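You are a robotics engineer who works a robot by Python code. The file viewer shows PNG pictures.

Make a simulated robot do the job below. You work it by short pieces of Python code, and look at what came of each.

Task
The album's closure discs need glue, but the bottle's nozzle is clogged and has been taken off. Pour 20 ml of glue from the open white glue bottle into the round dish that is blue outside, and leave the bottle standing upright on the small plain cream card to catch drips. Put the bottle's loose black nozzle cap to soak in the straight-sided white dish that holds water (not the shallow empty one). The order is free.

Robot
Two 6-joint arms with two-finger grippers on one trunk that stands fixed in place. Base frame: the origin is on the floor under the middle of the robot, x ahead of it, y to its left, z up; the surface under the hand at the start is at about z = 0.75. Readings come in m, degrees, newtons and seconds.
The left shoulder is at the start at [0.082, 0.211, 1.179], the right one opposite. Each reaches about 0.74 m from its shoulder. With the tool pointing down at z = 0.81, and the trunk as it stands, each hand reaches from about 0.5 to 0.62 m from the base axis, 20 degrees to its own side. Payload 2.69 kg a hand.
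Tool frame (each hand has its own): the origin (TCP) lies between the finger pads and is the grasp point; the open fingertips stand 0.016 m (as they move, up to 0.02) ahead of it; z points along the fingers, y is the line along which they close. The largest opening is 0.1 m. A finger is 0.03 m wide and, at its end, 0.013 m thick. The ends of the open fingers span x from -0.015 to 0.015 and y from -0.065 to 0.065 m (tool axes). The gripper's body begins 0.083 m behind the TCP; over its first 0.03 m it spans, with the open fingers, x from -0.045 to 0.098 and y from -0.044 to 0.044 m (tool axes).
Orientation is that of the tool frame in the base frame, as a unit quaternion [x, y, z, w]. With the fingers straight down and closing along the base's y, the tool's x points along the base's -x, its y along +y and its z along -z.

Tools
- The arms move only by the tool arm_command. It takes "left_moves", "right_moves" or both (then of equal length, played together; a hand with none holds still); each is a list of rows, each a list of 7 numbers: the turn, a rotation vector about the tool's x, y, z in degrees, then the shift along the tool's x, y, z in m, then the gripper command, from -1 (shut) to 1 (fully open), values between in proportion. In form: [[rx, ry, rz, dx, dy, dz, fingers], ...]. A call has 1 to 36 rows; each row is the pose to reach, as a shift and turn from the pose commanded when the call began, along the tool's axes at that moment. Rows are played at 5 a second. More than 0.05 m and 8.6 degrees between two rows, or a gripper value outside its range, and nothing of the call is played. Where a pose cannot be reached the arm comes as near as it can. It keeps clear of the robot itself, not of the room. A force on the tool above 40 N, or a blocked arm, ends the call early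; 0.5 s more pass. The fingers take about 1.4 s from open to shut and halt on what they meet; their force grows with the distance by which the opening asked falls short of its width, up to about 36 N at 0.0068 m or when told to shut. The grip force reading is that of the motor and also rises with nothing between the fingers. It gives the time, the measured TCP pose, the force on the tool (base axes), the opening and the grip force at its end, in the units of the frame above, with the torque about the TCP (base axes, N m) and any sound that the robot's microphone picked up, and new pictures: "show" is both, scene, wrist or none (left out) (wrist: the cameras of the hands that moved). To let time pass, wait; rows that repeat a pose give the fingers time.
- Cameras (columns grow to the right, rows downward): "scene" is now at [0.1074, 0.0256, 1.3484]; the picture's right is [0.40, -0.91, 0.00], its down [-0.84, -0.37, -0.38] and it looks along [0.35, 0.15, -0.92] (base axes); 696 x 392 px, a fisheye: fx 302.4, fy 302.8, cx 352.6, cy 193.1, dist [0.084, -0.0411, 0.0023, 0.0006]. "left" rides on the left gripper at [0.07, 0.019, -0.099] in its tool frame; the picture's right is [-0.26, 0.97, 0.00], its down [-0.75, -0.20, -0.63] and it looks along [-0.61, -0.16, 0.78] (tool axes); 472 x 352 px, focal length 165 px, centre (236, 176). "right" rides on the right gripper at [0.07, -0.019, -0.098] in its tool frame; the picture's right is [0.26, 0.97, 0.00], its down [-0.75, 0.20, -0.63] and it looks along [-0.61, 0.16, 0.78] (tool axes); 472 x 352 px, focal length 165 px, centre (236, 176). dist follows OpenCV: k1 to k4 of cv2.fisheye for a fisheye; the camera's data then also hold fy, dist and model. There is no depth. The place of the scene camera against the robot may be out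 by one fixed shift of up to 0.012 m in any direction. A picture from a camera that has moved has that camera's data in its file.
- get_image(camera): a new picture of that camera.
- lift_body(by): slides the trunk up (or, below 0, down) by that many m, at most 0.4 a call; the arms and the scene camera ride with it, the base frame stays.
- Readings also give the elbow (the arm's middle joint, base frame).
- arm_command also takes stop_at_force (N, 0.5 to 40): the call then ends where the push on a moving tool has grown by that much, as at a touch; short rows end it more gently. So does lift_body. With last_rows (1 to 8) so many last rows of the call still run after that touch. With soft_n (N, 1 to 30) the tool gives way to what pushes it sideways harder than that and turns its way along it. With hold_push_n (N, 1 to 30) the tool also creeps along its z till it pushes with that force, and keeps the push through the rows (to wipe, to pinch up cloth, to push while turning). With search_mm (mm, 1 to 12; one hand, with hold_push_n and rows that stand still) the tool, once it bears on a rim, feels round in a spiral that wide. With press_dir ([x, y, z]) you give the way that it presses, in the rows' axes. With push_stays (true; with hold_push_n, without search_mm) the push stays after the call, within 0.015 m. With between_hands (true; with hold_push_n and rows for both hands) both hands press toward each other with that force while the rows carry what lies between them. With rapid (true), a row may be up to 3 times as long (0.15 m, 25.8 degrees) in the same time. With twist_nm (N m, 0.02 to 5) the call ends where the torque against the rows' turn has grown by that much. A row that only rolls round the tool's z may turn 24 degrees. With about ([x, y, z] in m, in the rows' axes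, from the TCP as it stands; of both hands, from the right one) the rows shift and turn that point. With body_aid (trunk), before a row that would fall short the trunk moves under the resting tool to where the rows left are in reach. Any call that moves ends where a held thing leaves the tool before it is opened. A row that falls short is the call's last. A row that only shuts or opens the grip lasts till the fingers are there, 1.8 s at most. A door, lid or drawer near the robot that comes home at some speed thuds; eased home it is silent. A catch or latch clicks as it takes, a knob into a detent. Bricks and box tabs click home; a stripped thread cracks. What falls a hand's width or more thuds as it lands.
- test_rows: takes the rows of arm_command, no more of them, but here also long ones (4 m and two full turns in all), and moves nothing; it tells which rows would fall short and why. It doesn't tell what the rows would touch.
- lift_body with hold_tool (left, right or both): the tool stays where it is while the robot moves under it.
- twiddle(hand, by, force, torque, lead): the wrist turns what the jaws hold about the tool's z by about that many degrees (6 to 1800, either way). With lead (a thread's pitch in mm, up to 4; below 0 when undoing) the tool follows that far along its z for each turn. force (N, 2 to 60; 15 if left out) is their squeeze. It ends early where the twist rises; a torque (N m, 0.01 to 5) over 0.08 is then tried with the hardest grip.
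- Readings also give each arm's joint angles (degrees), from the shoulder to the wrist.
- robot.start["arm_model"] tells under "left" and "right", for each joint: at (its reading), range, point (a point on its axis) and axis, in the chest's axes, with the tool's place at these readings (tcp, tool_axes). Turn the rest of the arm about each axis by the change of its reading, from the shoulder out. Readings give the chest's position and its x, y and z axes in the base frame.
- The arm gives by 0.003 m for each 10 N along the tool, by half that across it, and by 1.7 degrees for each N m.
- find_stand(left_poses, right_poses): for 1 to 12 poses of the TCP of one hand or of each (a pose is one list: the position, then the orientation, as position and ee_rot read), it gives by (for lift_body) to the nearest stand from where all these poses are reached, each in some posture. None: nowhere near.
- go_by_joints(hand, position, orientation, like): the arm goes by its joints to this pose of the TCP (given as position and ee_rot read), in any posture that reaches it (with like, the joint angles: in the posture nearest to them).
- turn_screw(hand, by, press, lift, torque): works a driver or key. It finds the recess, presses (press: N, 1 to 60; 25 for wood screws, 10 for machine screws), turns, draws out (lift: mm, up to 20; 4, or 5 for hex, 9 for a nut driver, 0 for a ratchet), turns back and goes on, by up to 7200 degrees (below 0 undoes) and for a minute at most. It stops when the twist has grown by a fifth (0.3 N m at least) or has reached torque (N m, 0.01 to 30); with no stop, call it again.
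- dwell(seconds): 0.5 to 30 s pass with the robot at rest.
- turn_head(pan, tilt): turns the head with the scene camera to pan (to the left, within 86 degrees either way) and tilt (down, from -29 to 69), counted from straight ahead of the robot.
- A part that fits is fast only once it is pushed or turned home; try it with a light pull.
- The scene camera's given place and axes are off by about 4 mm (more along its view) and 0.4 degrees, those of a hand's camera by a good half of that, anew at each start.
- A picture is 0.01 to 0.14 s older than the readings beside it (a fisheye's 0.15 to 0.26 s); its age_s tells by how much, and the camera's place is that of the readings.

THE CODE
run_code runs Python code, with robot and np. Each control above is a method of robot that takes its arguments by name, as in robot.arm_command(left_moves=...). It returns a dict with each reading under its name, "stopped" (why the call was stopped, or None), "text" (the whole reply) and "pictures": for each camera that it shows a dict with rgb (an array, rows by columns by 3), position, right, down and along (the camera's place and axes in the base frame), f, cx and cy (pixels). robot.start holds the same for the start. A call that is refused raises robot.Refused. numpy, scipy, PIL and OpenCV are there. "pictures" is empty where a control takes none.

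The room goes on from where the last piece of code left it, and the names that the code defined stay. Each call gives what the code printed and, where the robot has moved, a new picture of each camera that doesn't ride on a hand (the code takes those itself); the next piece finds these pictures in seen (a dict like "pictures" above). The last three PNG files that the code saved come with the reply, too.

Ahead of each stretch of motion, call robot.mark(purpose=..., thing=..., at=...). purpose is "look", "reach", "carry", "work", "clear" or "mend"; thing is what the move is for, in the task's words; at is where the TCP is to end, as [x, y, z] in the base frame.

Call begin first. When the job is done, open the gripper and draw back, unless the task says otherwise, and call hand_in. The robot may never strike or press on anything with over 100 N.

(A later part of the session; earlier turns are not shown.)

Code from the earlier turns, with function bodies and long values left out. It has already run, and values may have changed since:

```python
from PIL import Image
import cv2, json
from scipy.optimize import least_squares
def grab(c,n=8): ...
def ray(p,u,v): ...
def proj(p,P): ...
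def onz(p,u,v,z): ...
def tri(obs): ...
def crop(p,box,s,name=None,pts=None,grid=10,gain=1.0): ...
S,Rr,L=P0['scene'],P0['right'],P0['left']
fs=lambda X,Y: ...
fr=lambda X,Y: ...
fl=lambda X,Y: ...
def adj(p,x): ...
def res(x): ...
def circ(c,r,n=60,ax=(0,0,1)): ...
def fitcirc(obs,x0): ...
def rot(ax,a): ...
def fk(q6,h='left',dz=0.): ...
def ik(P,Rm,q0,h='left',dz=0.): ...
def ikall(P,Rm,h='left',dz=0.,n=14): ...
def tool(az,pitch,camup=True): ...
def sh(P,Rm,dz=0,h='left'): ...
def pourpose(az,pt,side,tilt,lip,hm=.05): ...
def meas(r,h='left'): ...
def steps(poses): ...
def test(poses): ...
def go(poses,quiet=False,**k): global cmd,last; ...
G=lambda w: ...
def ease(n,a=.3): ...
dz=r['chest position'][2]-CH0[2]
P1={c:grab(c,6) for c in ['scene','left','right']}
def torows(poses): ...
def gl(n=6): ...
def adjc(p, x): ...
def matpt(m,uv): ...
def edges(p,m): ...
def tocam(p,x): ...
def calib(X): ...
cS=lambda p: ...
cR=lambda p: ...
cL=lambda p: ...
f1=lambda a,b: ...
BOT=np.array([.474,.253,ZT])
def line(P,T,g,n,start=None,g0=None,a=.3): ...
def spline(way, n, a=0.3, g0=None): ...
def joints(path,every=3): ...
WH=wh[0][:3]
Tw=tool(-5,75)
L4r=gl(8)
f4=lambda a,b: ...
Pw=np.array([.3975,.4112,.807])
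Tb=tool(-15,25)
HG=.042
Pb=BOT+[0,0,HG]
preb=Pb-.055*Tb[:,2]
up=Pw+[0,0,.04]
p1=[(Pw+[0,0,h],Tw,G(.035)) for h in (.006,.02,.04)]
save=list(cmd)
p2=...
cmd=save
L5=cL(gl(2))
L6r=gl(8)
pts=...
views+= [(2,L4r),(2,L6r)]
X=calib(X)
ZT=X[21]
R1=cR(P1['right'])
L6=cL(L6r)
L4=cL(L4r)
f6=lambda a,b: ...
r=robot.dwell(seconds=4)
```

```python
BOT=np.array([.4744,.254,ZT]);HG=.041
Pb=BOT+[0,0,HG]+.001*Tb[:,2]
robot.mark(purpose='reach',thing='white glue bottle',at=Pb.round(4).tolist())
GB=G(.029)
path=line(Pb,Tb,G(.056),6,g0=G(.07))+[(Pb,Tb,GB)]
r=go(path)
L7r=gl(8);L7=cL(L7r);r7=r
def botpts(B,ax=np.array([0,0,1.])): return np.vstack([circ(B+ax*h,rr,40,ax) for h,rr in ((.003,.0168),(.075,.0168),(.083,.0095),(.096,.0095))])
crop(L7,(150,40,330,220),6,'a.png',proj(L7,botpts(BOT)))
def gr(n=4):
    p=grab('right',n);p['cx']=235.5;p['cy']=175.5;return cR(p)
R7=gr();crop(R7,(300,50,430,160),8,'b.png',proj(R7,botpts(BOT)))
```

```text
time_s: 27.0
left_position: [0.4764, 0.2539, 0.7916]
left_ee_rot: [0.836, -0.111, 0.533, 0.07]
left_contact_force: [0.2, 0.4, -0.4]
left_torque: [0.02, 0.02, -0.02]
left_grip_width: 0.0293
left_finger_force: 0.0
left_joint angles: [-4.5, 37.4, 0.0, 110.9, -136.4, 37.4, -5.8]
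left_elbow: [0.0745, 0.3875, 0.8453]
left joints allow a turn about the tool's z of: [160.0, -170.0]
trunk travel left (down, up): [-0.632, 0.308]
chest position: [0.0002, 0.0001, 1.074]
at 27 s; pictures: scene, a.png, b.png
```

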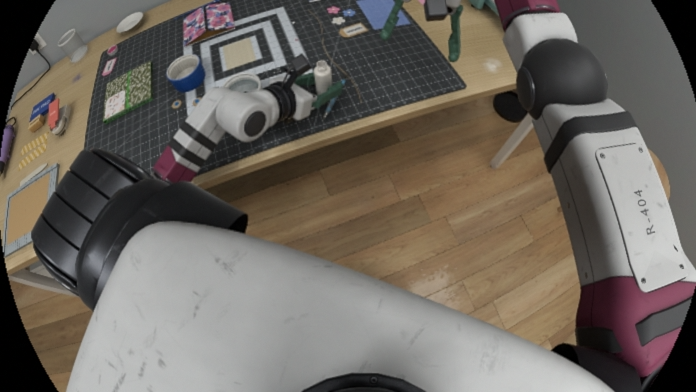

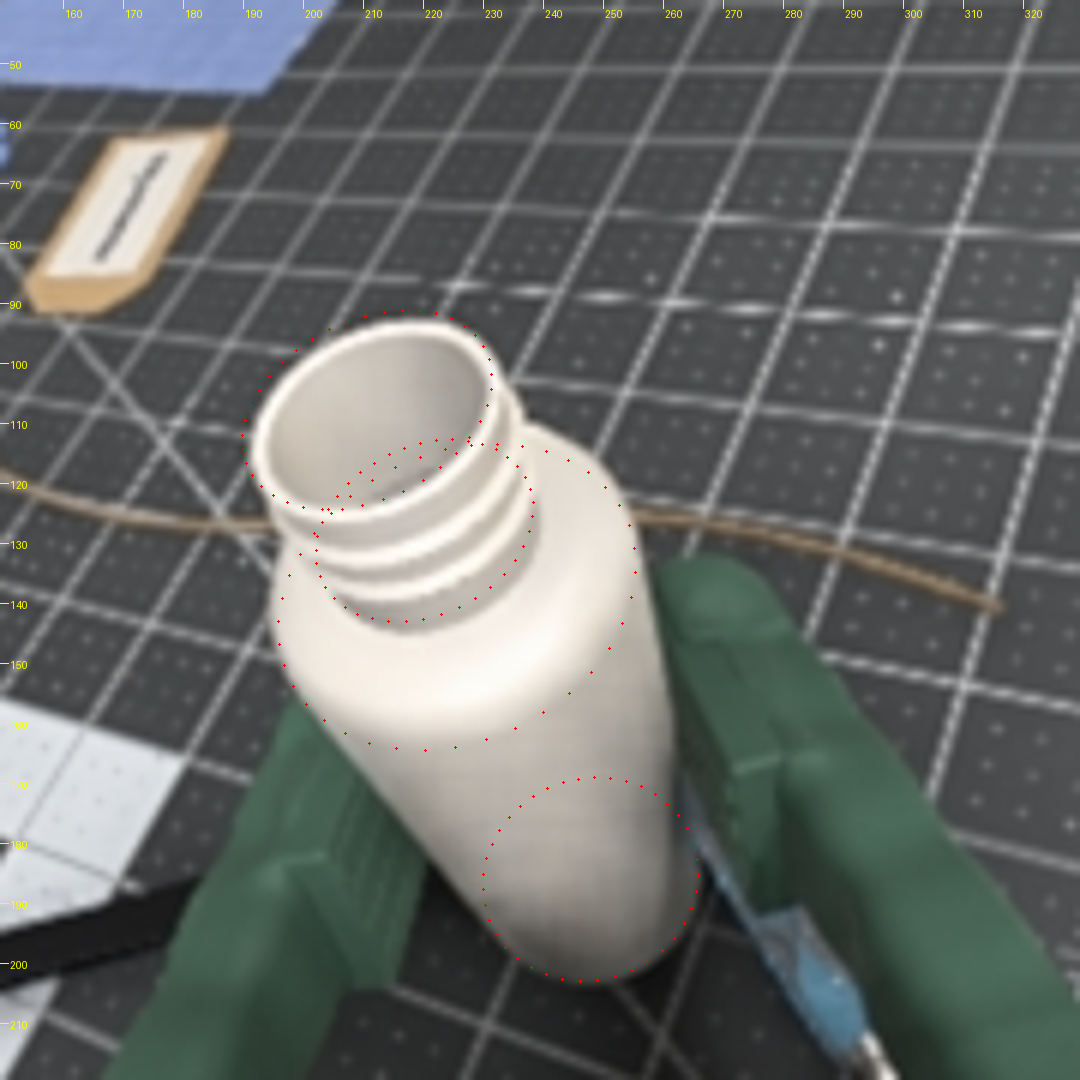

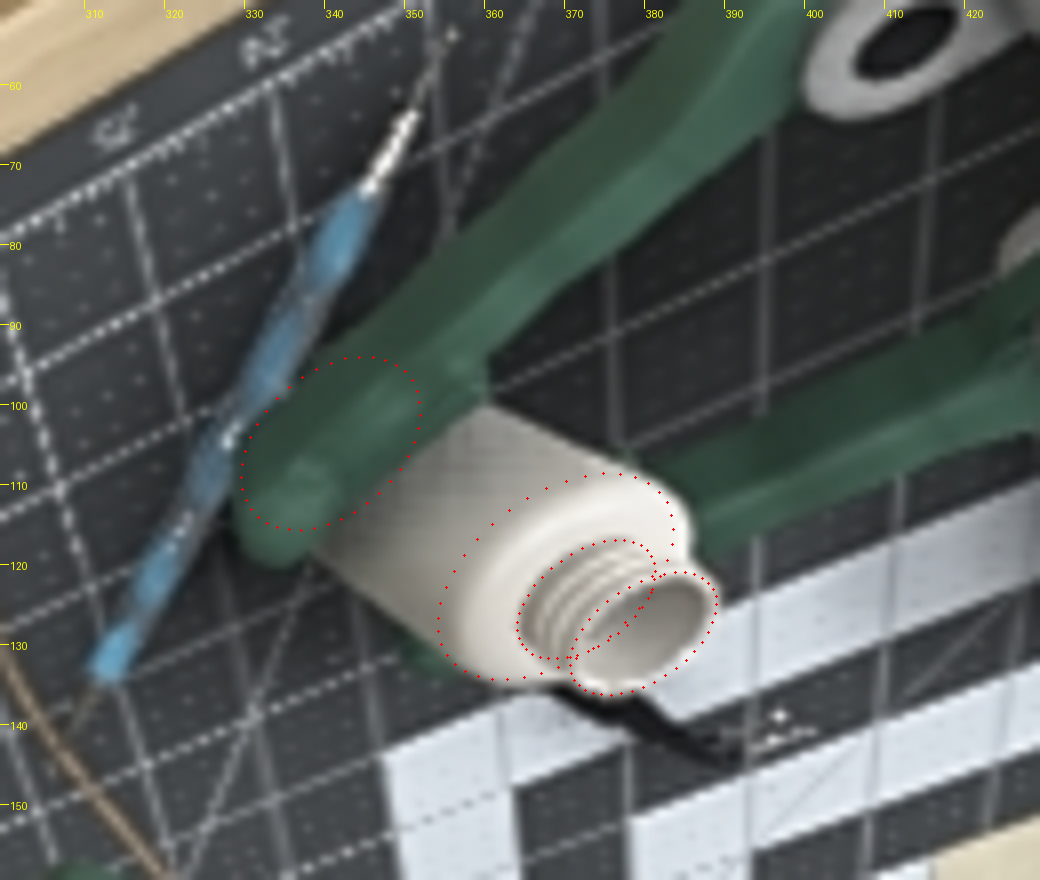

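```python
GB=G(.025)
r=go([(Pb,Tb,GB)])
L8r=gl(8);L8=cL(L8r);r8=r
a=crop(L7,(170,80,290,220),6);b=crop(L8,(170,80,290,220),6)
def hcat(ims,name):
    o=Image.new('RGB',(sum(i.width for i in ims),max(i.height for i in ims)));x=0
    for i in ims:o.paste(i,(x,0));x+=i.width
    o.save(name)
hcat([a,b],'a.png')
```

```text
time_s: 28.0
left_position: [0.4766, 0.2543, 0.792]
left_ee_rot: [0.836, -0.111, 0.532, 0.07]
left_contact_force: [0.4, 0.5, 0.4]
left_mean force: [-0.02, 0.27, 0.17]
left_torque: [0.0, 0.01, 0.0]
left_grip_width: 0.0273
left_finger_force: 9.6
left_joint angles: [-4.4, 37.5, 0.0, 110.9, -136.4, 37.4, -5.6]
left_elbow: [0.0741, 0.3891, 0.8447]
left joints allow a turn about the tool's z of: [160.0, -170.0]
trunk travel left (down, up): [-0.632, 0.308]
chest position: [0.0003, 0.0001, 1.074]
at 28 s; pictures: scene, a.png
```

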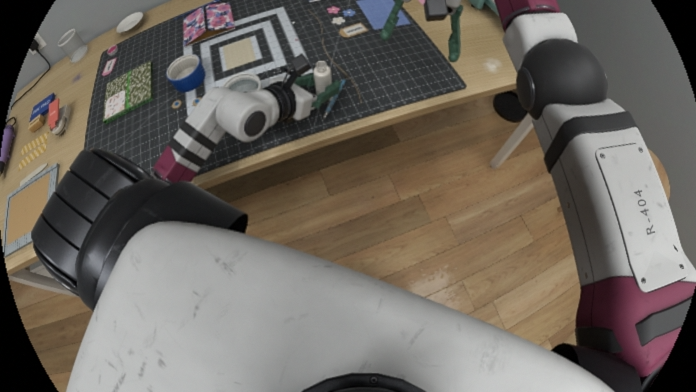

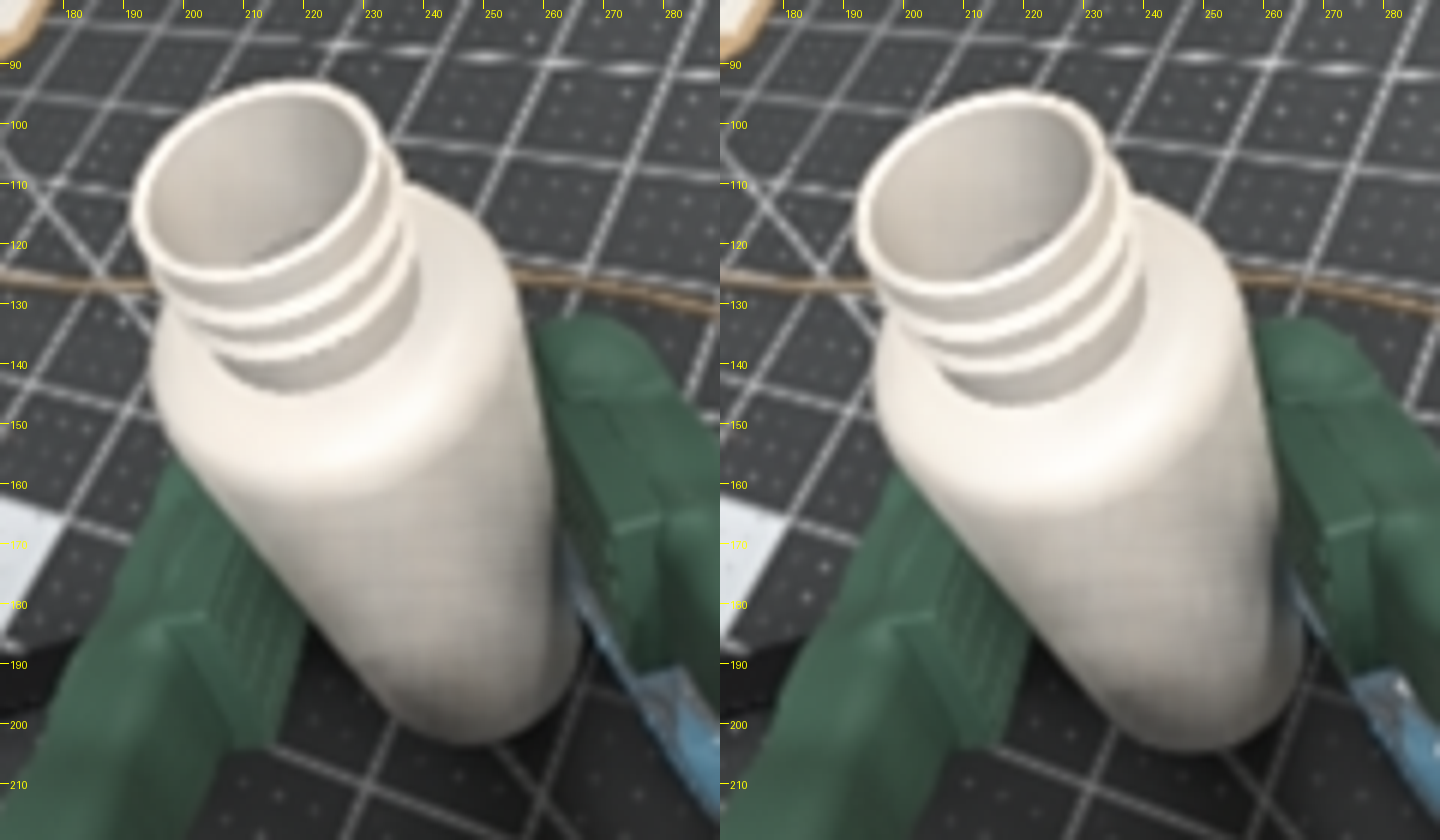

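```python
A_={id(S):cS(S),id(Rr):cR(Rr),id(L):cL(L)}
g4=lambda a,b:(L4,35+a/10-.5,135+b/10-.5)
bl=fitcirc([fs(113,550),fs(152,472),fs(210,428),fs(280,411),fs(333,430),fs(351,475),fs(319,544),fs(250,596),fs(180,611),fs(129,593),
 fl(894,390),fl(926,311),fl(990,260),fl(1065,239),fl(1118,264),fl(1130,305),fl(1098,376),fl(1029,433),fl(965,448),fl(912,430)]+
 [g4(*p) for p in [(100,400),(165,272),(320,228),(500,265),(680,385),(800,535),(835,680),(770,828),(610,868),(400,810),(230,680),(130,530)]],[.41,.6,.8,.045]);print(bl)
BLUE=bl[0][:3]
for z in (.755,.757,.759): print(z,[round(float(np.linalg.norm(onz(*g4(*p),z)[:2]-BLUE[:2])),4) for p in [(455,285),(450,360),(495,480),(580,575),(680,640),(790,665)]])
P8,T8=meas(r8)
axT=T8.T@np.array([0,0,1.]);mouthT=T8.T@(onz(L8,213.3,111.5,ZT+.096)-P8);print(axT,mouthT,T8@mouthT+P8)
GB=G(.025)
def rolled(tilt):
    from scipy.optimize import brentq
    f=lambda ph:np.degrees(np.arccos((Tb@rot([0,0,1],-ph)@axT)[2]))-tilt
    return Tb@rot([0,0,1],-brentq(f,0.02,2.6)) if tilt>2 else Tb
def lipof(P,T):
    b=T@axT;d=np.array([0,0,-1.])+b*b[2];d/=np.linalg.norm(d)
    return P+T@mouthT+.008*d
AIM=BLUE[:2]+[0,-.005]
def pp(tilt,z=.840):
    T=rolled(tilt);l=lipof(np.zeros(3),T)
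    return np.r_[AIM-l[:2],z],T,GB
for tl in (50,70,80,90,100):
    P,T,_=pp(tl);print(tl,P.round(3),lipof(P,T).round(3),(T@axT).round(2),(P+T@[.07,.019,-.099]).round(3));sh(P,T,dz)
# volume the bottle keeps at a tilt
hh=np.arange(.00125,.096,.0005)
def kept(tilt,rb=.0158,rn=.008,head=0.):
    rr=np.interp(hh,[0.001,.004,.074,.079,.082,.096],[rb-.002,rb,rb,rb-.002,rn,rn])
    d=rn-head/np.sin(np.radians(tilt))-(.096-hh)/np.tan(np.radians(tilt));c=np.clip(d/rr,-1,1)
    return float((rr**2*(np.arccos(c)-c*np.sqrt(1-c*c))).sum()*.0005*1e6)
print([(t,round(kept(t),1)) for t in (20,40,50,60,65,70,75,78,80,82,84,86,88,90,95)])
P50,T50,_=pp(50,.85)
path=spline([(Pb+[0,0,.10],Tb,GB),([.49,.30,.89],Tb,GB),([.49,.45,.875],Tb,GB),([.455,.545,.87],Tb,GB),(P50,T50,GB)],26,a=.25)
joints(path,2);test(path)
```

```text
(array([0.4105, 0.6019, 0.797 , 0.0427]), np.float64(0.0015))
0.755 [0.0412, 0.0425, 0.0438, 0.0438, 0.0435, 0.0409]
0.757 [0.0396, 0.0404, 0.0412, 0.0412, 0.0412, 0.0392]
0.759 [0.038, 0.0383, 0.0387, 0.0387, 0.0389, 0.0376]
[ 0.9058221  -0.00106491 -0.42365692] [ 0.04908871  0.00150396 -0.0280858 ] [0.47170901 0.25399874 0.84836278]
50 [0.413 0.55  0.84 ] [0.41  0.597 0.872] [0.03 0.77 0.64] [0.361 0.613 0.932]
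     [-20.  70.  72. -22.  37. -42.] elbow [0.03 0.48 0.98]
70 [0.418 0.543 0.84 ] [0.411 0.597 0.855] [-0.07  0.94  0.34] [0.362 0.625 0.911]
     [-20.  69.  73. -24.  35. -17.] elbow [0.03 0.48 0.98]
80 [0.422 0.542 0.84 ] [0.41  0.597 0.845] [-0.14  0.97  0.17] [0.361 0.631 0.899]
     [-19.  69.  72. -25.  35.  -4.] elbow [0.03 0.48 0.97]
90 [0.426 0.543 0.84 ] [0.41  0.597 0.836] [-0.22  0.97  0.  ] [0.36  0.636 0.885]
     [-17.  69.  71. -27.  36.   9.] elbow [0.04 0.48 0.97]
     [ -19.   86.   84.  159.  -26. -158.] elbow [0.06 0.5  1.05]
100 [0.431 0.546 0.84 ] [0.411 0.597 0.826] [-0.32  0.93 -0.17] [0.358 0.64  0.87 ]
     [-15.  68.  69. -29.  38.  23.] elbow [0.04 0.48 0.97]
     [ -17.   85.   83.  155.  -27. -142.] elbow [0.06 0.5  1.05]
[(20, 63.8), (40, 63.0), (50, 61.5), (60, 58.5), (65, 55.9), (70, 52.1), (75, 45.7), (78, 39.6), (80, 35.0), (82, 30.2), (84, 25.4), (86, 20.6), (88, 15.9), (90, 11.6), (95, 3.2)]
0 [0.475 0.254 0.797] [  -4.   38.  112. -137.   38.   -4.] 0.0
2 [0.476 0.255 0.814] [  -3.   41.  115. -138.   41.    1.] 0.0
4 [0.477 0.263 0.843] [  -0.   48.  118. -137.   43.    9.] 0.0
6 [0.481 0.297 0.87 ] [  -0.   60.  115. -128.   38.   11.] 0.0
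8 [0.482 0.343 0.878] [  -4.   68.  107. -111.   27.   -1.] 0.0
10 [0.479 0.391 0.878] [ -9.  70.  98. -85.  22. -27.] 0.0
12 [0.473 0.437 0.875] [-12.  70.  91. -61.  22. -50.] 0.0
14 [0.463 0.479 0.871] [-14.  71.  84. -43.  25. -63.] 0.0
16 [0.45  0.514 0.865] [-16.  71.  78. -33.  30. -65.] 0.0
18 [0.436 0.536 0.86 ] [-17.  72.  74. -27.  34. -60.] 0.0
20 [0.424 0.546 0.855] [-19.  72.  73. -23.  35. -53.] 0.0
22 [0.417 0.549 0.852] [-21.  72.  73. -21.  36. -47.] 0.0
24 [0.413 0.55  0.85 ] [-22.  72.  73. -19.  35. -43.] 0.0
25 [0.413 0.55  0.85 ] [-22.  72.  73. -19.  35. -42.] 0.0
26 (np.float64(0.02382016803145921), np.float64(6.128412704456778))
every row is in reach
at 28 s; pictures: scene
```

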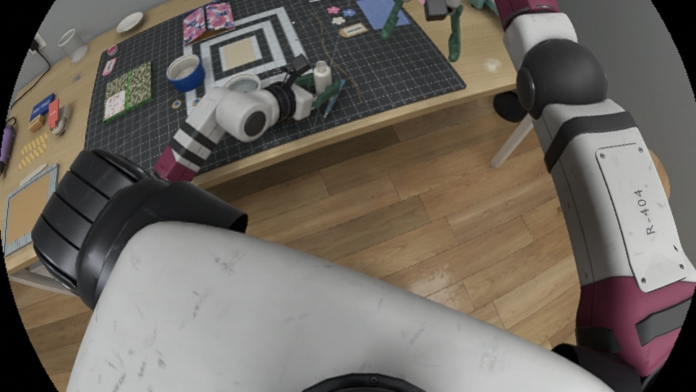

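```python
robot.mark(purpose='carry',thing='white glue bottle',at=P50.round(4).tolist())
r=go(path);r9=r
L9r=gl(8);L9=cL(L9r)
P,T=meas(r)
pts=np.vstack([circ(BLUE,.0427),circ(P+T@mouthT,.0095,30,T@axT)])
crop(L9,(0,0,472,352),3,'a.png',proj(L9,pts),grid=50)
def dishbox(p,m=6):
    uv=proj(p,np.vstack([circ(BLUE,.045),circ([*BLUE[:2],ZT],.04)]))
    return (int(max(0,uv[:,0].min()-m)),int(max(0,uv[:,1].min()-m)),int(uv[:,0].max()+m),int(uv[:,1].max()+m))
crop(L9,dishbox(L9),7,'b.png')
```

```text
time_s: 33.5
left_position: [0.4125, 0.5499, 0.8502]
left_ee_rot: [0.791, 0.291, 0.44, 0.309]
left_contact_force: [0.2, -0.7, 0.5]
left_torque: [-0.01, -0.01, 0.01]
left_grip_width: 0.0274
left_finger_force: 9.6
left_joint angles: [-22.0, 71.8, 0.0, 73.4, -18.7, 35.5, -43.2]
left_elbow: [0.0256, 0.4842, 0.9877]
left joints allow a turn about the tool's z of: [130.0, -210.0]
trunk travel left (down, up): [-0.632, 0.308]
chest position: [0.0001, 0.0001, 1.074]
at 34 s; pictures: scene, a.png, b.png
```

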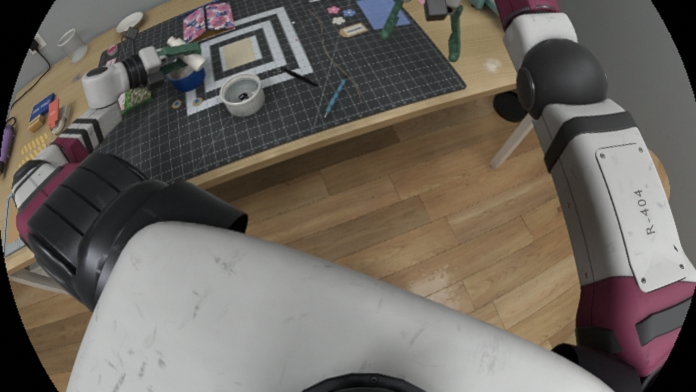

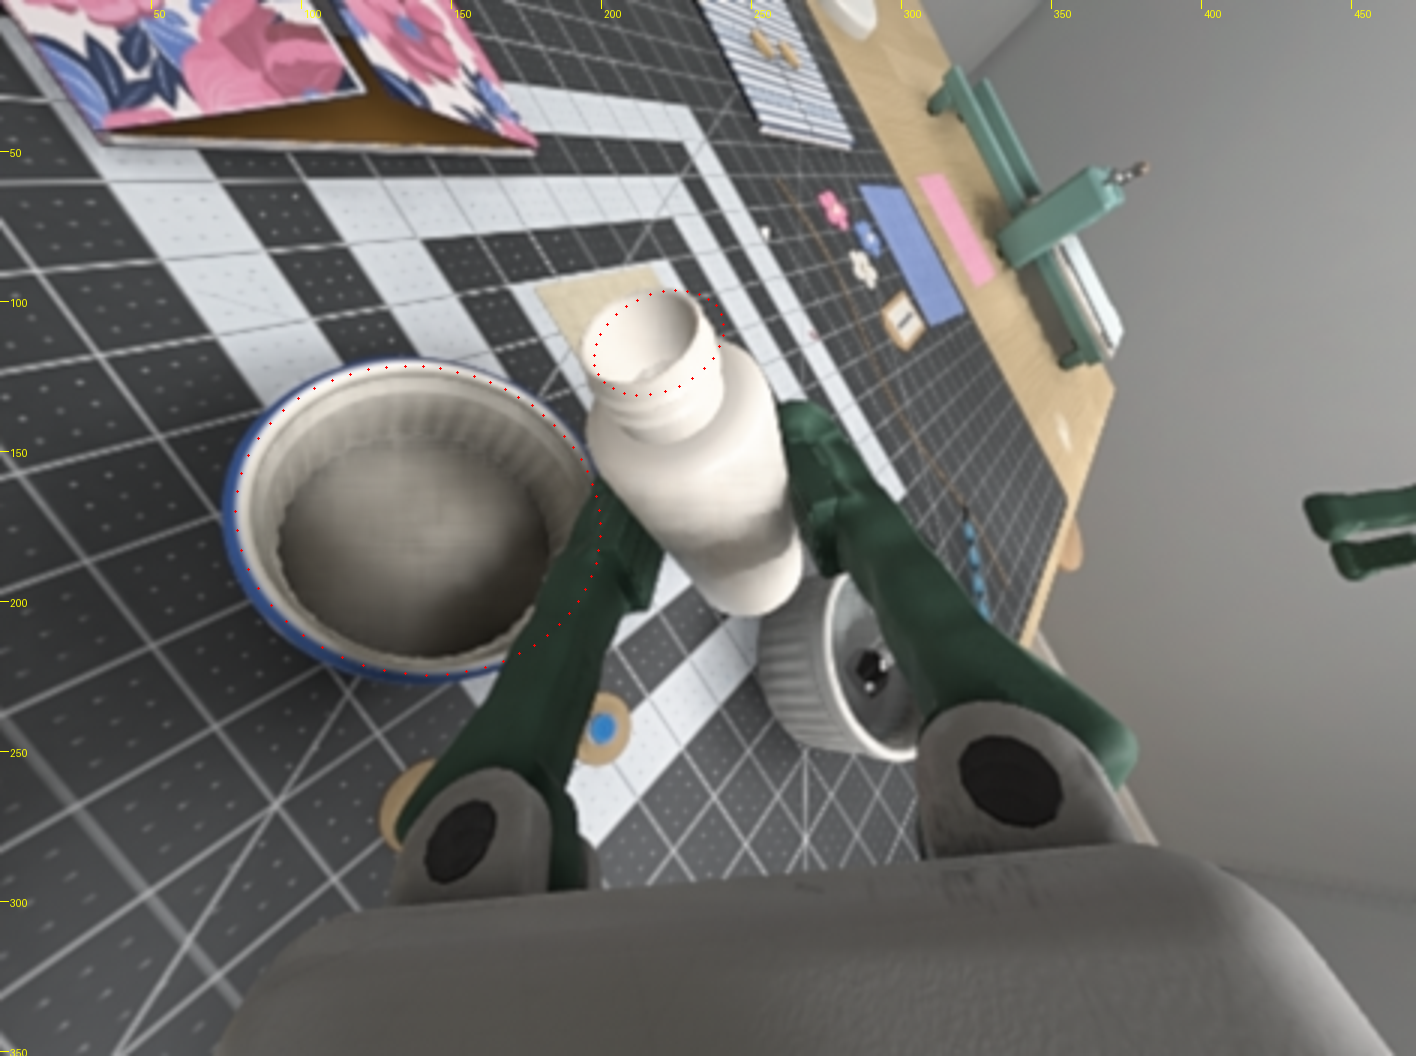

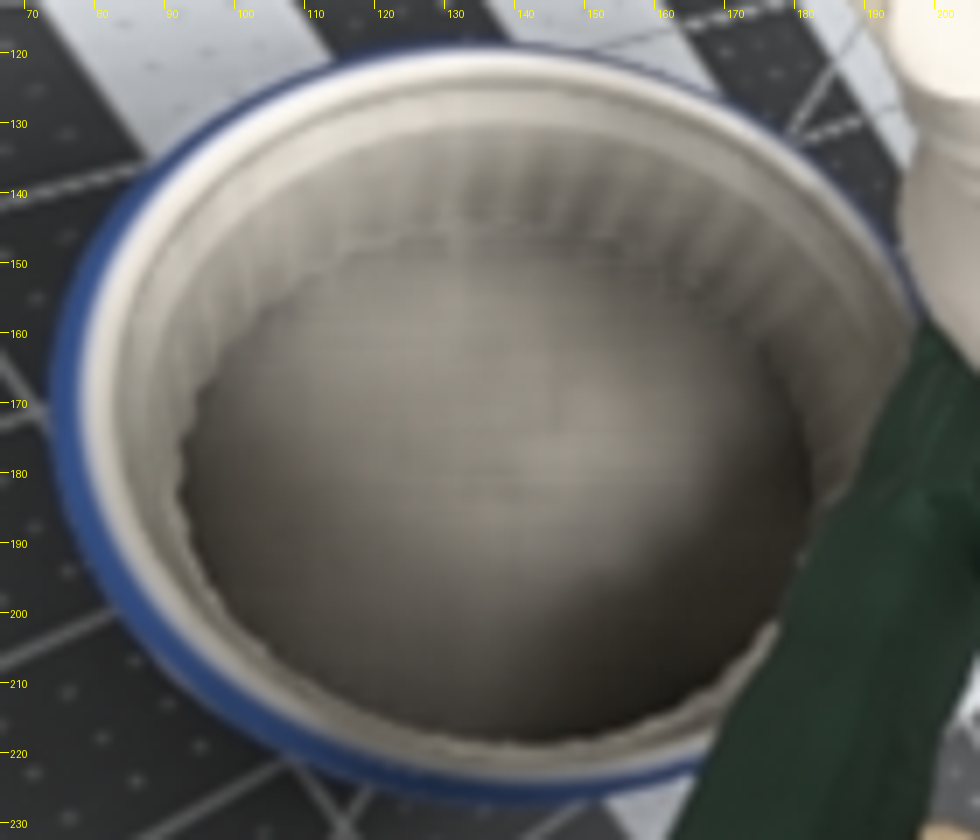

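```python
robot.mark(purpose='work',thing='white glue bottle',at=pp(82)[0].round(4).tolist())
w0=robot.dwell(seconds=24);print(w0['left_mean force'],w0['right_mean force'])
tilt=50.;log=[]
zof=lambda t:float(np.interp(t,[50,70],[.85,.84]))
def snap(r,n=1):
    p=gl(n);log.append((r['time_s'],tilt,r,p));return cL(p)
def tiltto(t,n,hold=0,**k):
    global tilt
    ts=[tilt+(t-tilt)*s for s in np.arange(1,n+1)/n]+[t]*hold
    r=go([pp(a,zof(a)) for a in ts],quiet=True,**k);tilt=t
    P,T=meas(r);print(r['time_s'],r['stopped'],'tilt',np.degrees(np.arccos((T@axT)[2])).round(2),'lip',lipof(P,T).round(4),r['left_grip_width'],r['left_finger_force'],r.get('left_mean force'),[ (k,v) for k,v in r.items() if 'sound' in k])
    return r
r=tiltto(62,6,3);p=snap(r,3)
crop(p,(40,70,280,250),6,'a.png')
```

```text
[0.03, 0.0, -0.57] [0.02, -0.02, 0.02]
59.8 None tilt 61.98 lip [0.4102 0.5975 0.8643] 0.0274 9.7 [-0.19, -0.02, -0.46] []
at 60 s; pictures: scene, a.png
```

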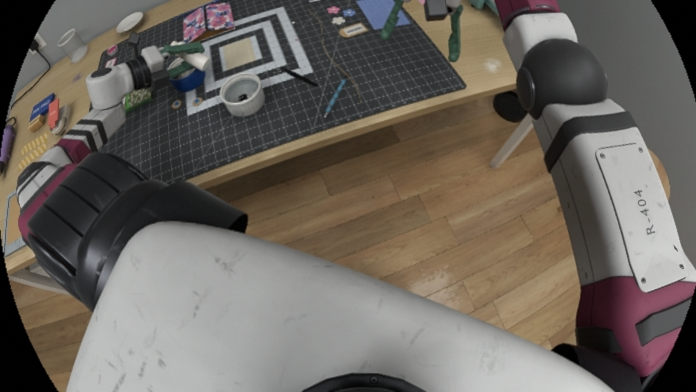

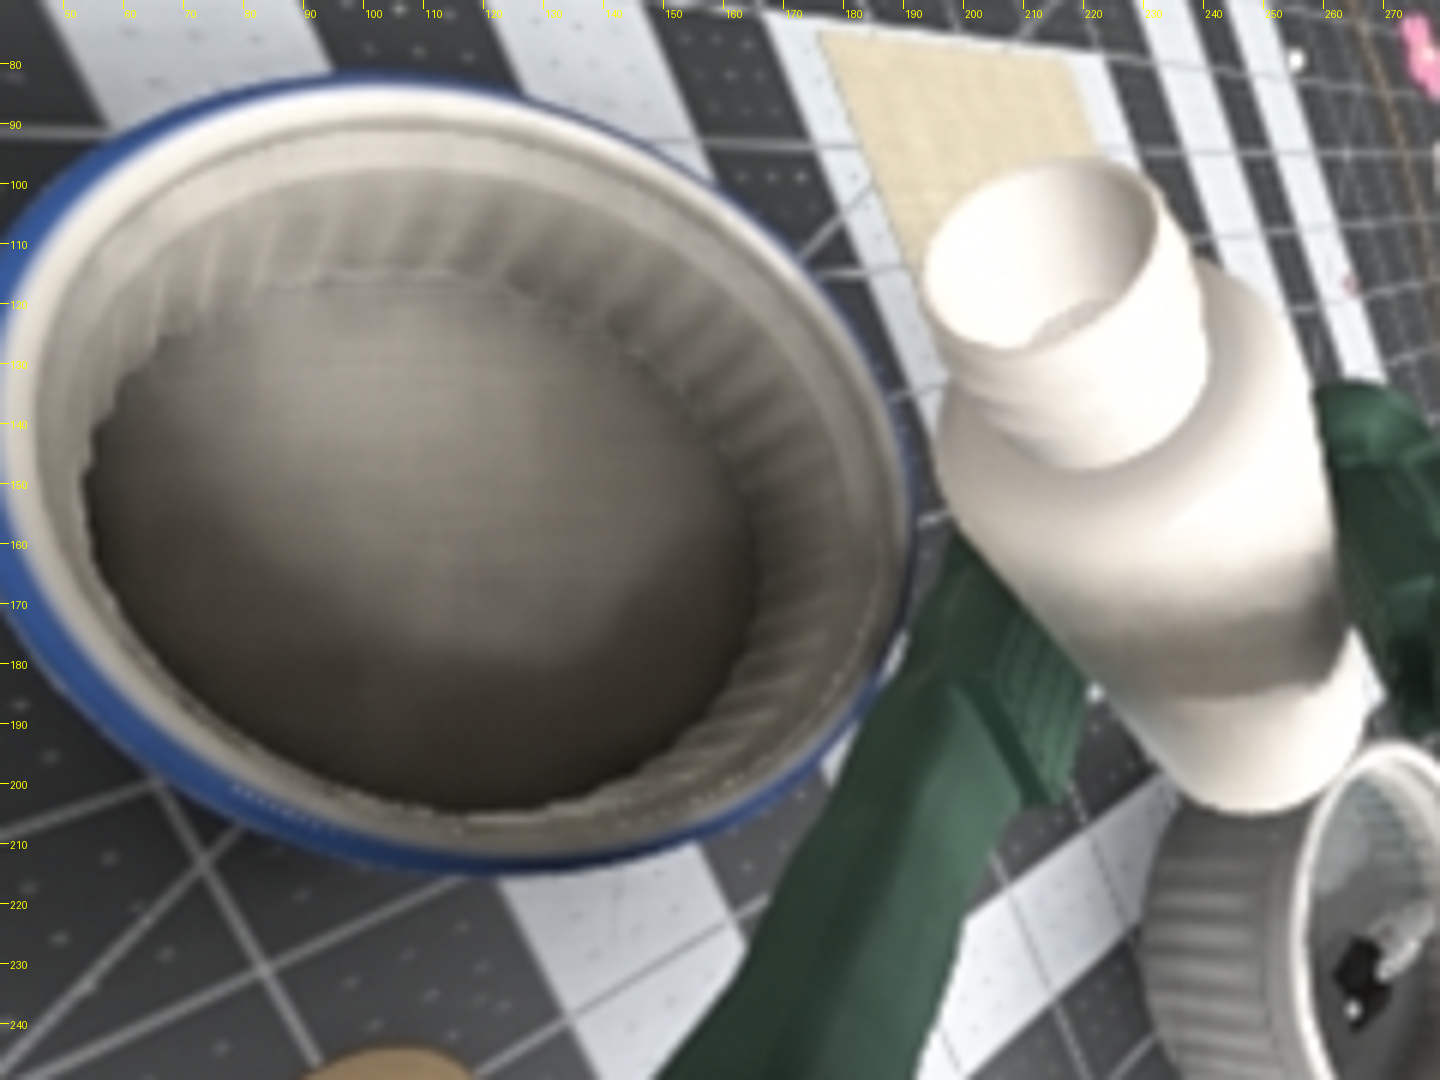

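```python
log[-1]=log[-1][:3]+(gl(10),)
r=tiltto(70,6,3);p=snap(r,2)
crop(p,(0,10,280,230),5,'a.png')
```

```text
64.9 None tilt 69.88 lip [0.4113 0.5961 0.8548] 0.0274 9.4 [0.32, -0.16, -0.81] []
at 65 s; pictures: scene, a.png
```

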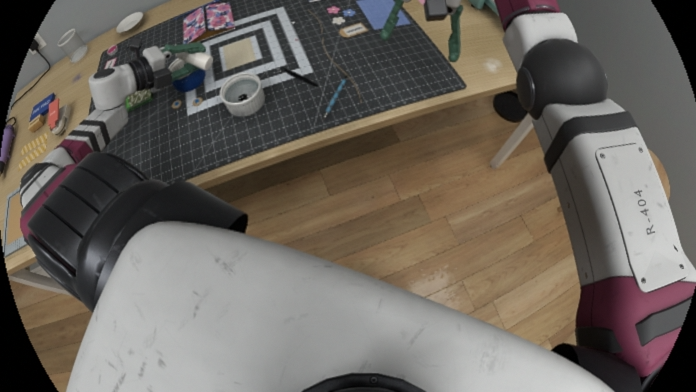

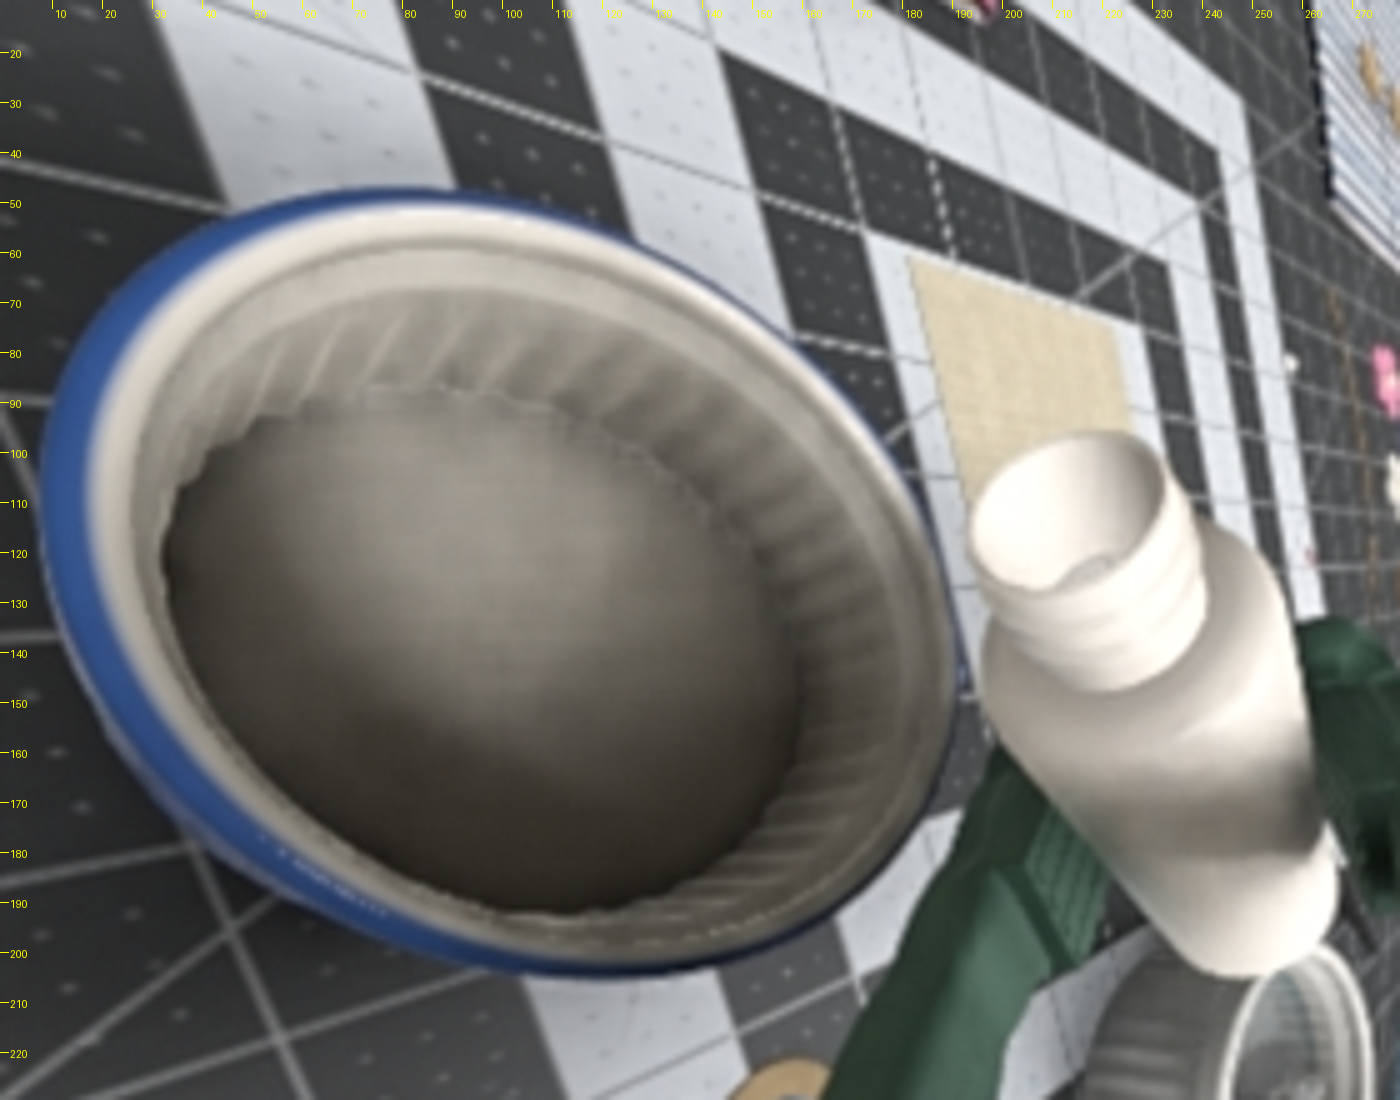

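```python
V70r=gl(10);V62r=log[0][3]
views+= [(2,L9r),(2,V62r),(2,V70r)]
X=calib(X);ZT=X[21]
V70,V62,L4,L9=cL(V70r),cL(V62r),cL(L4r),cL(L9r)
def px(pts,x0,y0,s): return np.array(pts)/s+[x0-.5,y0-.5]
OB=[(0,0,px([(88,480),(150,310),(280,222),(420,203),(600,240),(770,345),(950,700),(900,850),(760,945),(600,962),(400,900),(220,770),(120,620)],0,10,5)),
(0,1,px([(133,470),(200,325),(320,258),(450,245),(600,282),(740,365),(860,510)],0,10,5)),
(0,2,px([(230,365),(340,303),(460,288),(600,320),(740,410),(850,550),(893,700)],0,10,5)),
(0,3,px([(260,420),(350,392),(450,388),(550,410),(650,460),(730,535),(785,630),(797,720),(775,810),(700,880)],0,10,5)),
(1,3,px([(170,335),(250,290),(350,270),(450,272),(550,300),(650,365),(725,460),(757,570),(740,670),(670,755)],40,70,6)),
(1,2,px([(120,290),(230,200),(400,168),(560,195),(700,280),(800,400),(848,550)],40,70,6)),
(1,1,px([(38,400),(100,260),(220,160),(400,122),(560,150),(700,230),(820,360)],40,70,6)),
(2,0,px([(92,400),(160,266),(320,222),(500,262),(680,385),(800,535),(838,680),(772,832),(610,876),(400,818),(225,686),(122,530)],35,135,10)),
(2,1,px([(150,400),(195,560),(330,725),(480,815),(630,845)],35,135,10)),
(2,2,px([(222,400),(260,560),(400,710),(550,785),(680,800)],35,135,10)),
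(2,3,px([(455,285),(450,360),(495,480),(580,575),(680,640),(790,665)],35,135,10))]
VV=[V70,V62,L4]
def f(x):
    r=[]
    for v,k,pts in OB:
        c=x[:2]+x[10+2*v:12+2*v]
        r+=[(np.linalg.norm(onz(VV[v],*q,x[2+2*k])[:2]-c)-x[3+2*k])/.0004 for q in pts]
    return np.r_[r,x[10:]/.0005]
s=least_squares(f,np.r_[.41,.602,.797,.043,.792,.041,.788,.039,.759,.037,np.zeros(6)],x_scale=.01)
print(s.x.round(4),np.abs(s.fun).max(),np.sqrt(np.diag(np.linalg.inv(s.jac.T@s.jac))).round(4))
DC=s.x[:2]+s.x[10:12];RINGS=s.x[2:10].reshape(4,2)
def topview(p,z,sc=10000,half=.055):
    a=np.arange(-half,half,1/sc);xx,yy=np.meshgrid(a,a)
    Pw_=np.stack([DC[0]-yy,DC[1]-xx,np.full_like(xx,z)],-1).reshape(-1,3)
    uv=proj(p,Pw_).reshape(*xx.shape,2).astype(np.float32)
    return Image.fromarray(cv2.remap(p['rgb'],uv[...,0],uv[...,1],cv2.INTER_CUBIC))
hcat([topview(v,RINGS[3,0],6000) for v in (V70,L9,L4)],'a.png')
crop(V70,(0,10,280,230),5,'b.png',proj(V70,np.vstack([circ([*DC,z],r_) for z,r_ in RINGS])))
# where the wall will lie in the picture at larger tilts
P70,T70=meas(log[-1][2])
def camat(P,T):
    q=dict(V70);Q=T@T70.T;q['position']=P+Q@(V70['position']-P70)
    for k in('right','down','along'):q[k]=Q@V70[k]
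    return q
for tl in (78,84,90):
    q=camat(*pp(tl)[:2]);print(tl,proj(q,[[DC[0]+.037*np.cos(a),DC[1]+.037*np.sin(a),.763] for a in np.radians([30,0,-30,-60,-90])]).round().tolist())
```

```text
0 108 0.2
0 104 0.21
1 100 0.26
1 83 0.27
2 59 0.32
2 62 0.31
2 84 0.41
2 52 0.45
2 87 0.41
2 75 0.41
2 68 0.44
2 58 0.39
[[-0.0004  0.0063 -0.0036  0.0081 -0.002   0.0024]
 [-0.0003 -0.0001  0.0041 -0.0027  0.0023  0.0002]
 [-0.0022  0.0014  0.0011 -0.0002 -0.0003 -0.0026]] [0.5316 0.5291 0.7886 0.7525 0.9991]
[ 4.100e-01  6.021e-01  7.980e-01  4.270e-02  7.943e-01  4.040e-02
  7.889e-01  3.840e-02  7.588e-01  3.910e-02 -4.000e-04 -8.000e-04
  7.000e-04  8.000e-04 -3.000e-04 -1.000e-04] 6.824257217098832 [0.0003 0.0003 0.0004 0.0001 0.0004 0.0002 0.0005 0.0002 0.0005 0.0002
 0.0003 0.0004 0.0003 0.0003 0.0003 0.0005]
78 [[108.0, 68.0], [135.0, 89.0], [150.0, 113.0], [154.0, 137.0], [146.0, 157.0]]
84 [[109.0, 49.0], [136.0, 76.0], [149.0, 103.0], [150.0, 128.0], [140.0, 149.0]]
90 [[114.0, 30.0], [140.0, 63.0], [150.0, 94.0], [148.0, 120.0], [135.0, 140.0]]
at 68 s; pictures: a.png, b.png
```

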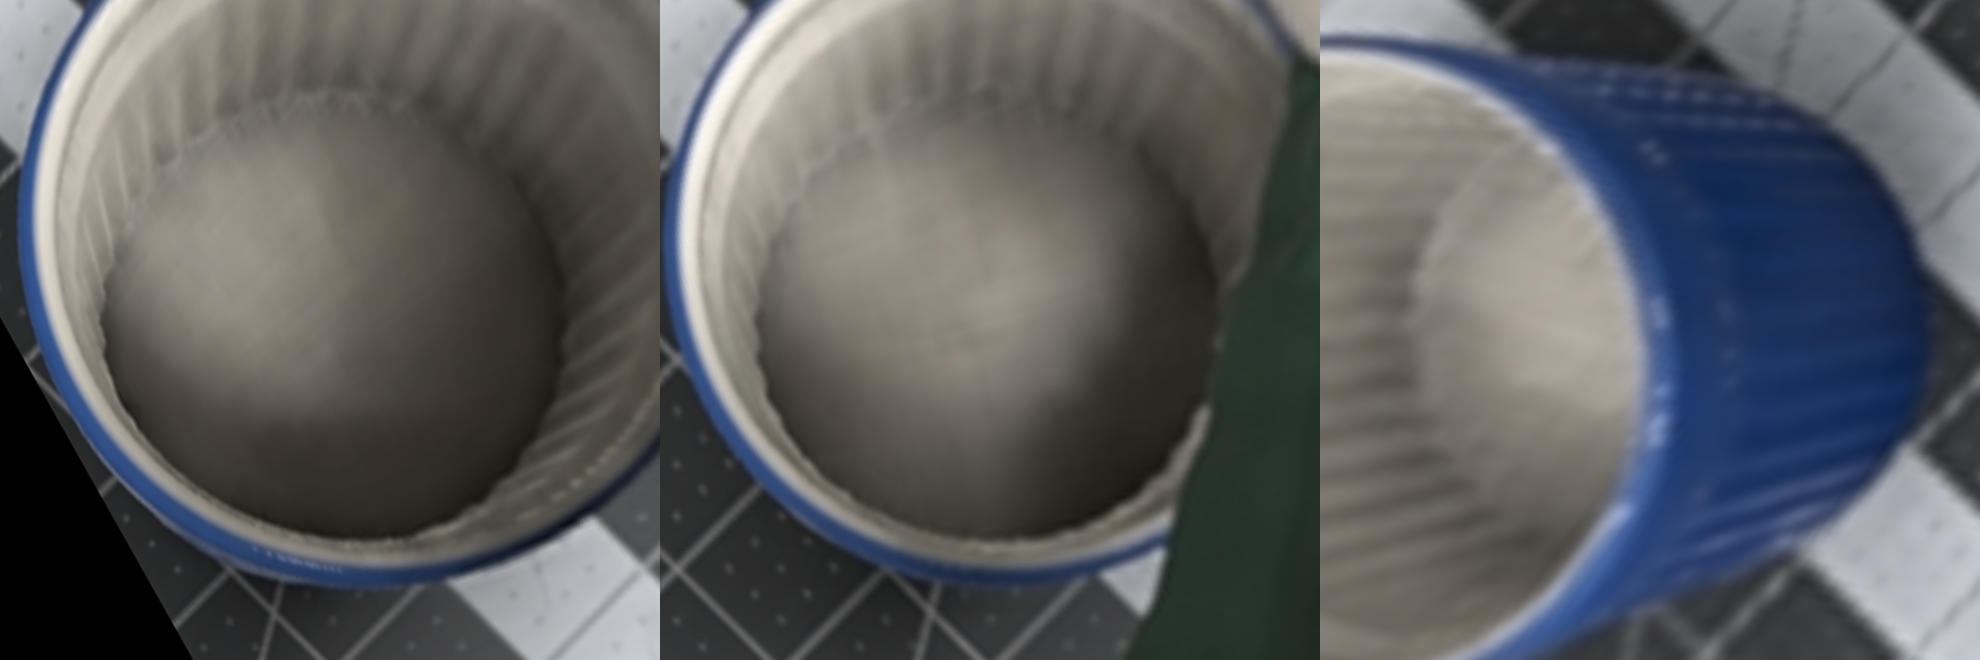

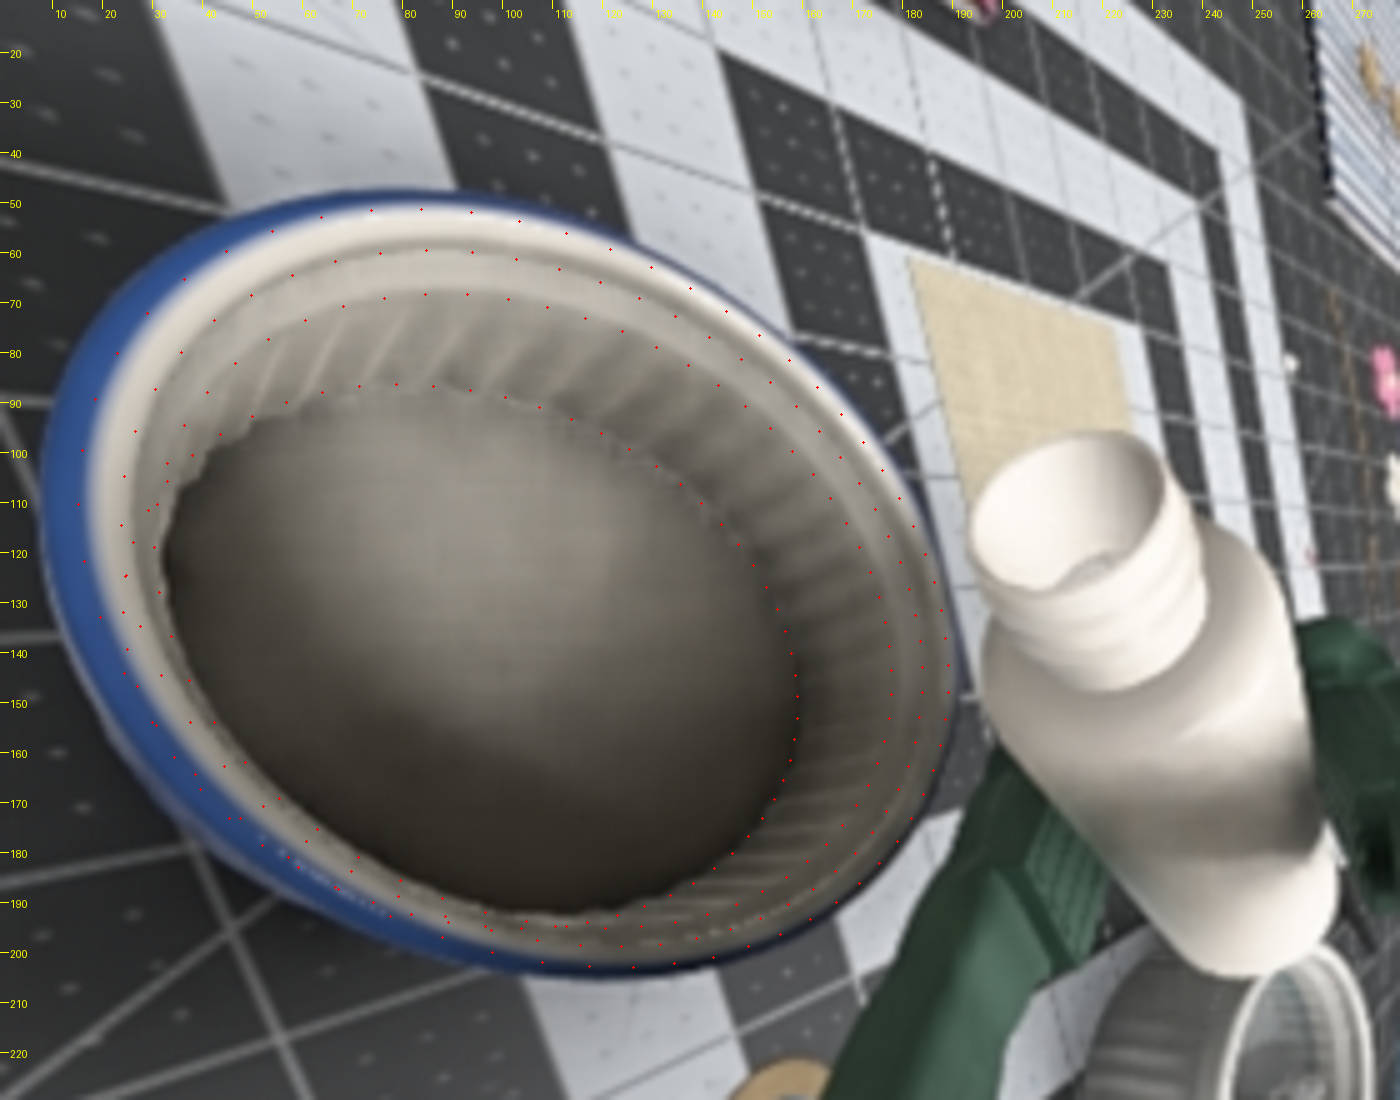

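```python
def sideview(p,r,sc=8000):
    # picture laid on the upright plane through the lip that faces the camera
    l=lipof(*meas(r));n=l-p['position'];n[2]=0;n/=np.linalg.norm(n);e=np.cross(n,[0,0,1])
    a=np.arange(-.02,.02,1/sc);z=np.arange(l[2]+.012,.755,-1/sc);aa,zz=np.meshgrid(a,z)
    W=np.stack([l[0]+aa*e[0],l[1]+aa*e[1],zz],-1).reshape(-1,3)
    uv=proj(p,W).reshape(*aa.shape,2).astype(np.float32)
    return cv2.remap(p['rgb'],uv[...,0],uv[...,1],cv2.INTER_CUBIC),a,z
def stream(p,r):
    im,a,z=sideview(p,r,2000);g=im.mean(2)[(z<.80)&(z>.775)].mean(0)
    from scipy.ndimage import median_filter
    d=g-median_filter(g,21,mode='nearest');return float(d.max()),float(a[d.argmax()])
print(stream(V70,log[-1][2]))
ims=[]
for t in (72,73.5,75,76.5,78,79.5):
    r=tiltto(t,2,2);p=snap(r);s_=stream(p,r);print(s_)
    ims.append(crop(p,(140,70,240,160),4))
    if s_[0]>6: break
hcat(ims,'b.png');crop(p,(0,0,280,220),5,'a.png')
```

```text
(1.233333333333377, -0.016999999999999998)
71.4 None tilt 72.05 lip [0.4116 0.5975 0.8514] 0.0274 9.4 [-0.2, -0.36, -0.64] []
(1.5000000000000284, -0.015999999999999997)
72.3 None tilt 73.61 lip [0.4107 0.5972 0.8507] 0.0274 9.8 [-0.47, -0.12, -1.0] []
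(0.060000000000030695, -0.0185)
73.3 None tilt 74.87 lip [0.4107 0.597  0.849 ] 0.0274 9.1 [0.47, 0.24, -0.73] []
(0.20666666666667766, -0.018)
74.3 None tilt 76.58 lip [0.4109 0.598  0.8469] 0.0274 8.8 [0.12, 0.02, -1.17] []
(1.1000000000000227, -0.015999999999999997)
75.3 None tilt 77.8 lip [0.4105 0.5964 0.8465] 0.0274 9.1 [0.12, 0.1, -0.48] []
(1.4266666666666765, -0.017499999999999998)
76.3 None tilt 79.37 lip [0.4094 0.5975 0.8444] 0.0274 9.2 [-0.19, -0.01, -0.41] []
(1.8000000000000682, -0.017499999999999998)
at 76 s; pictures: scene, a.png
```

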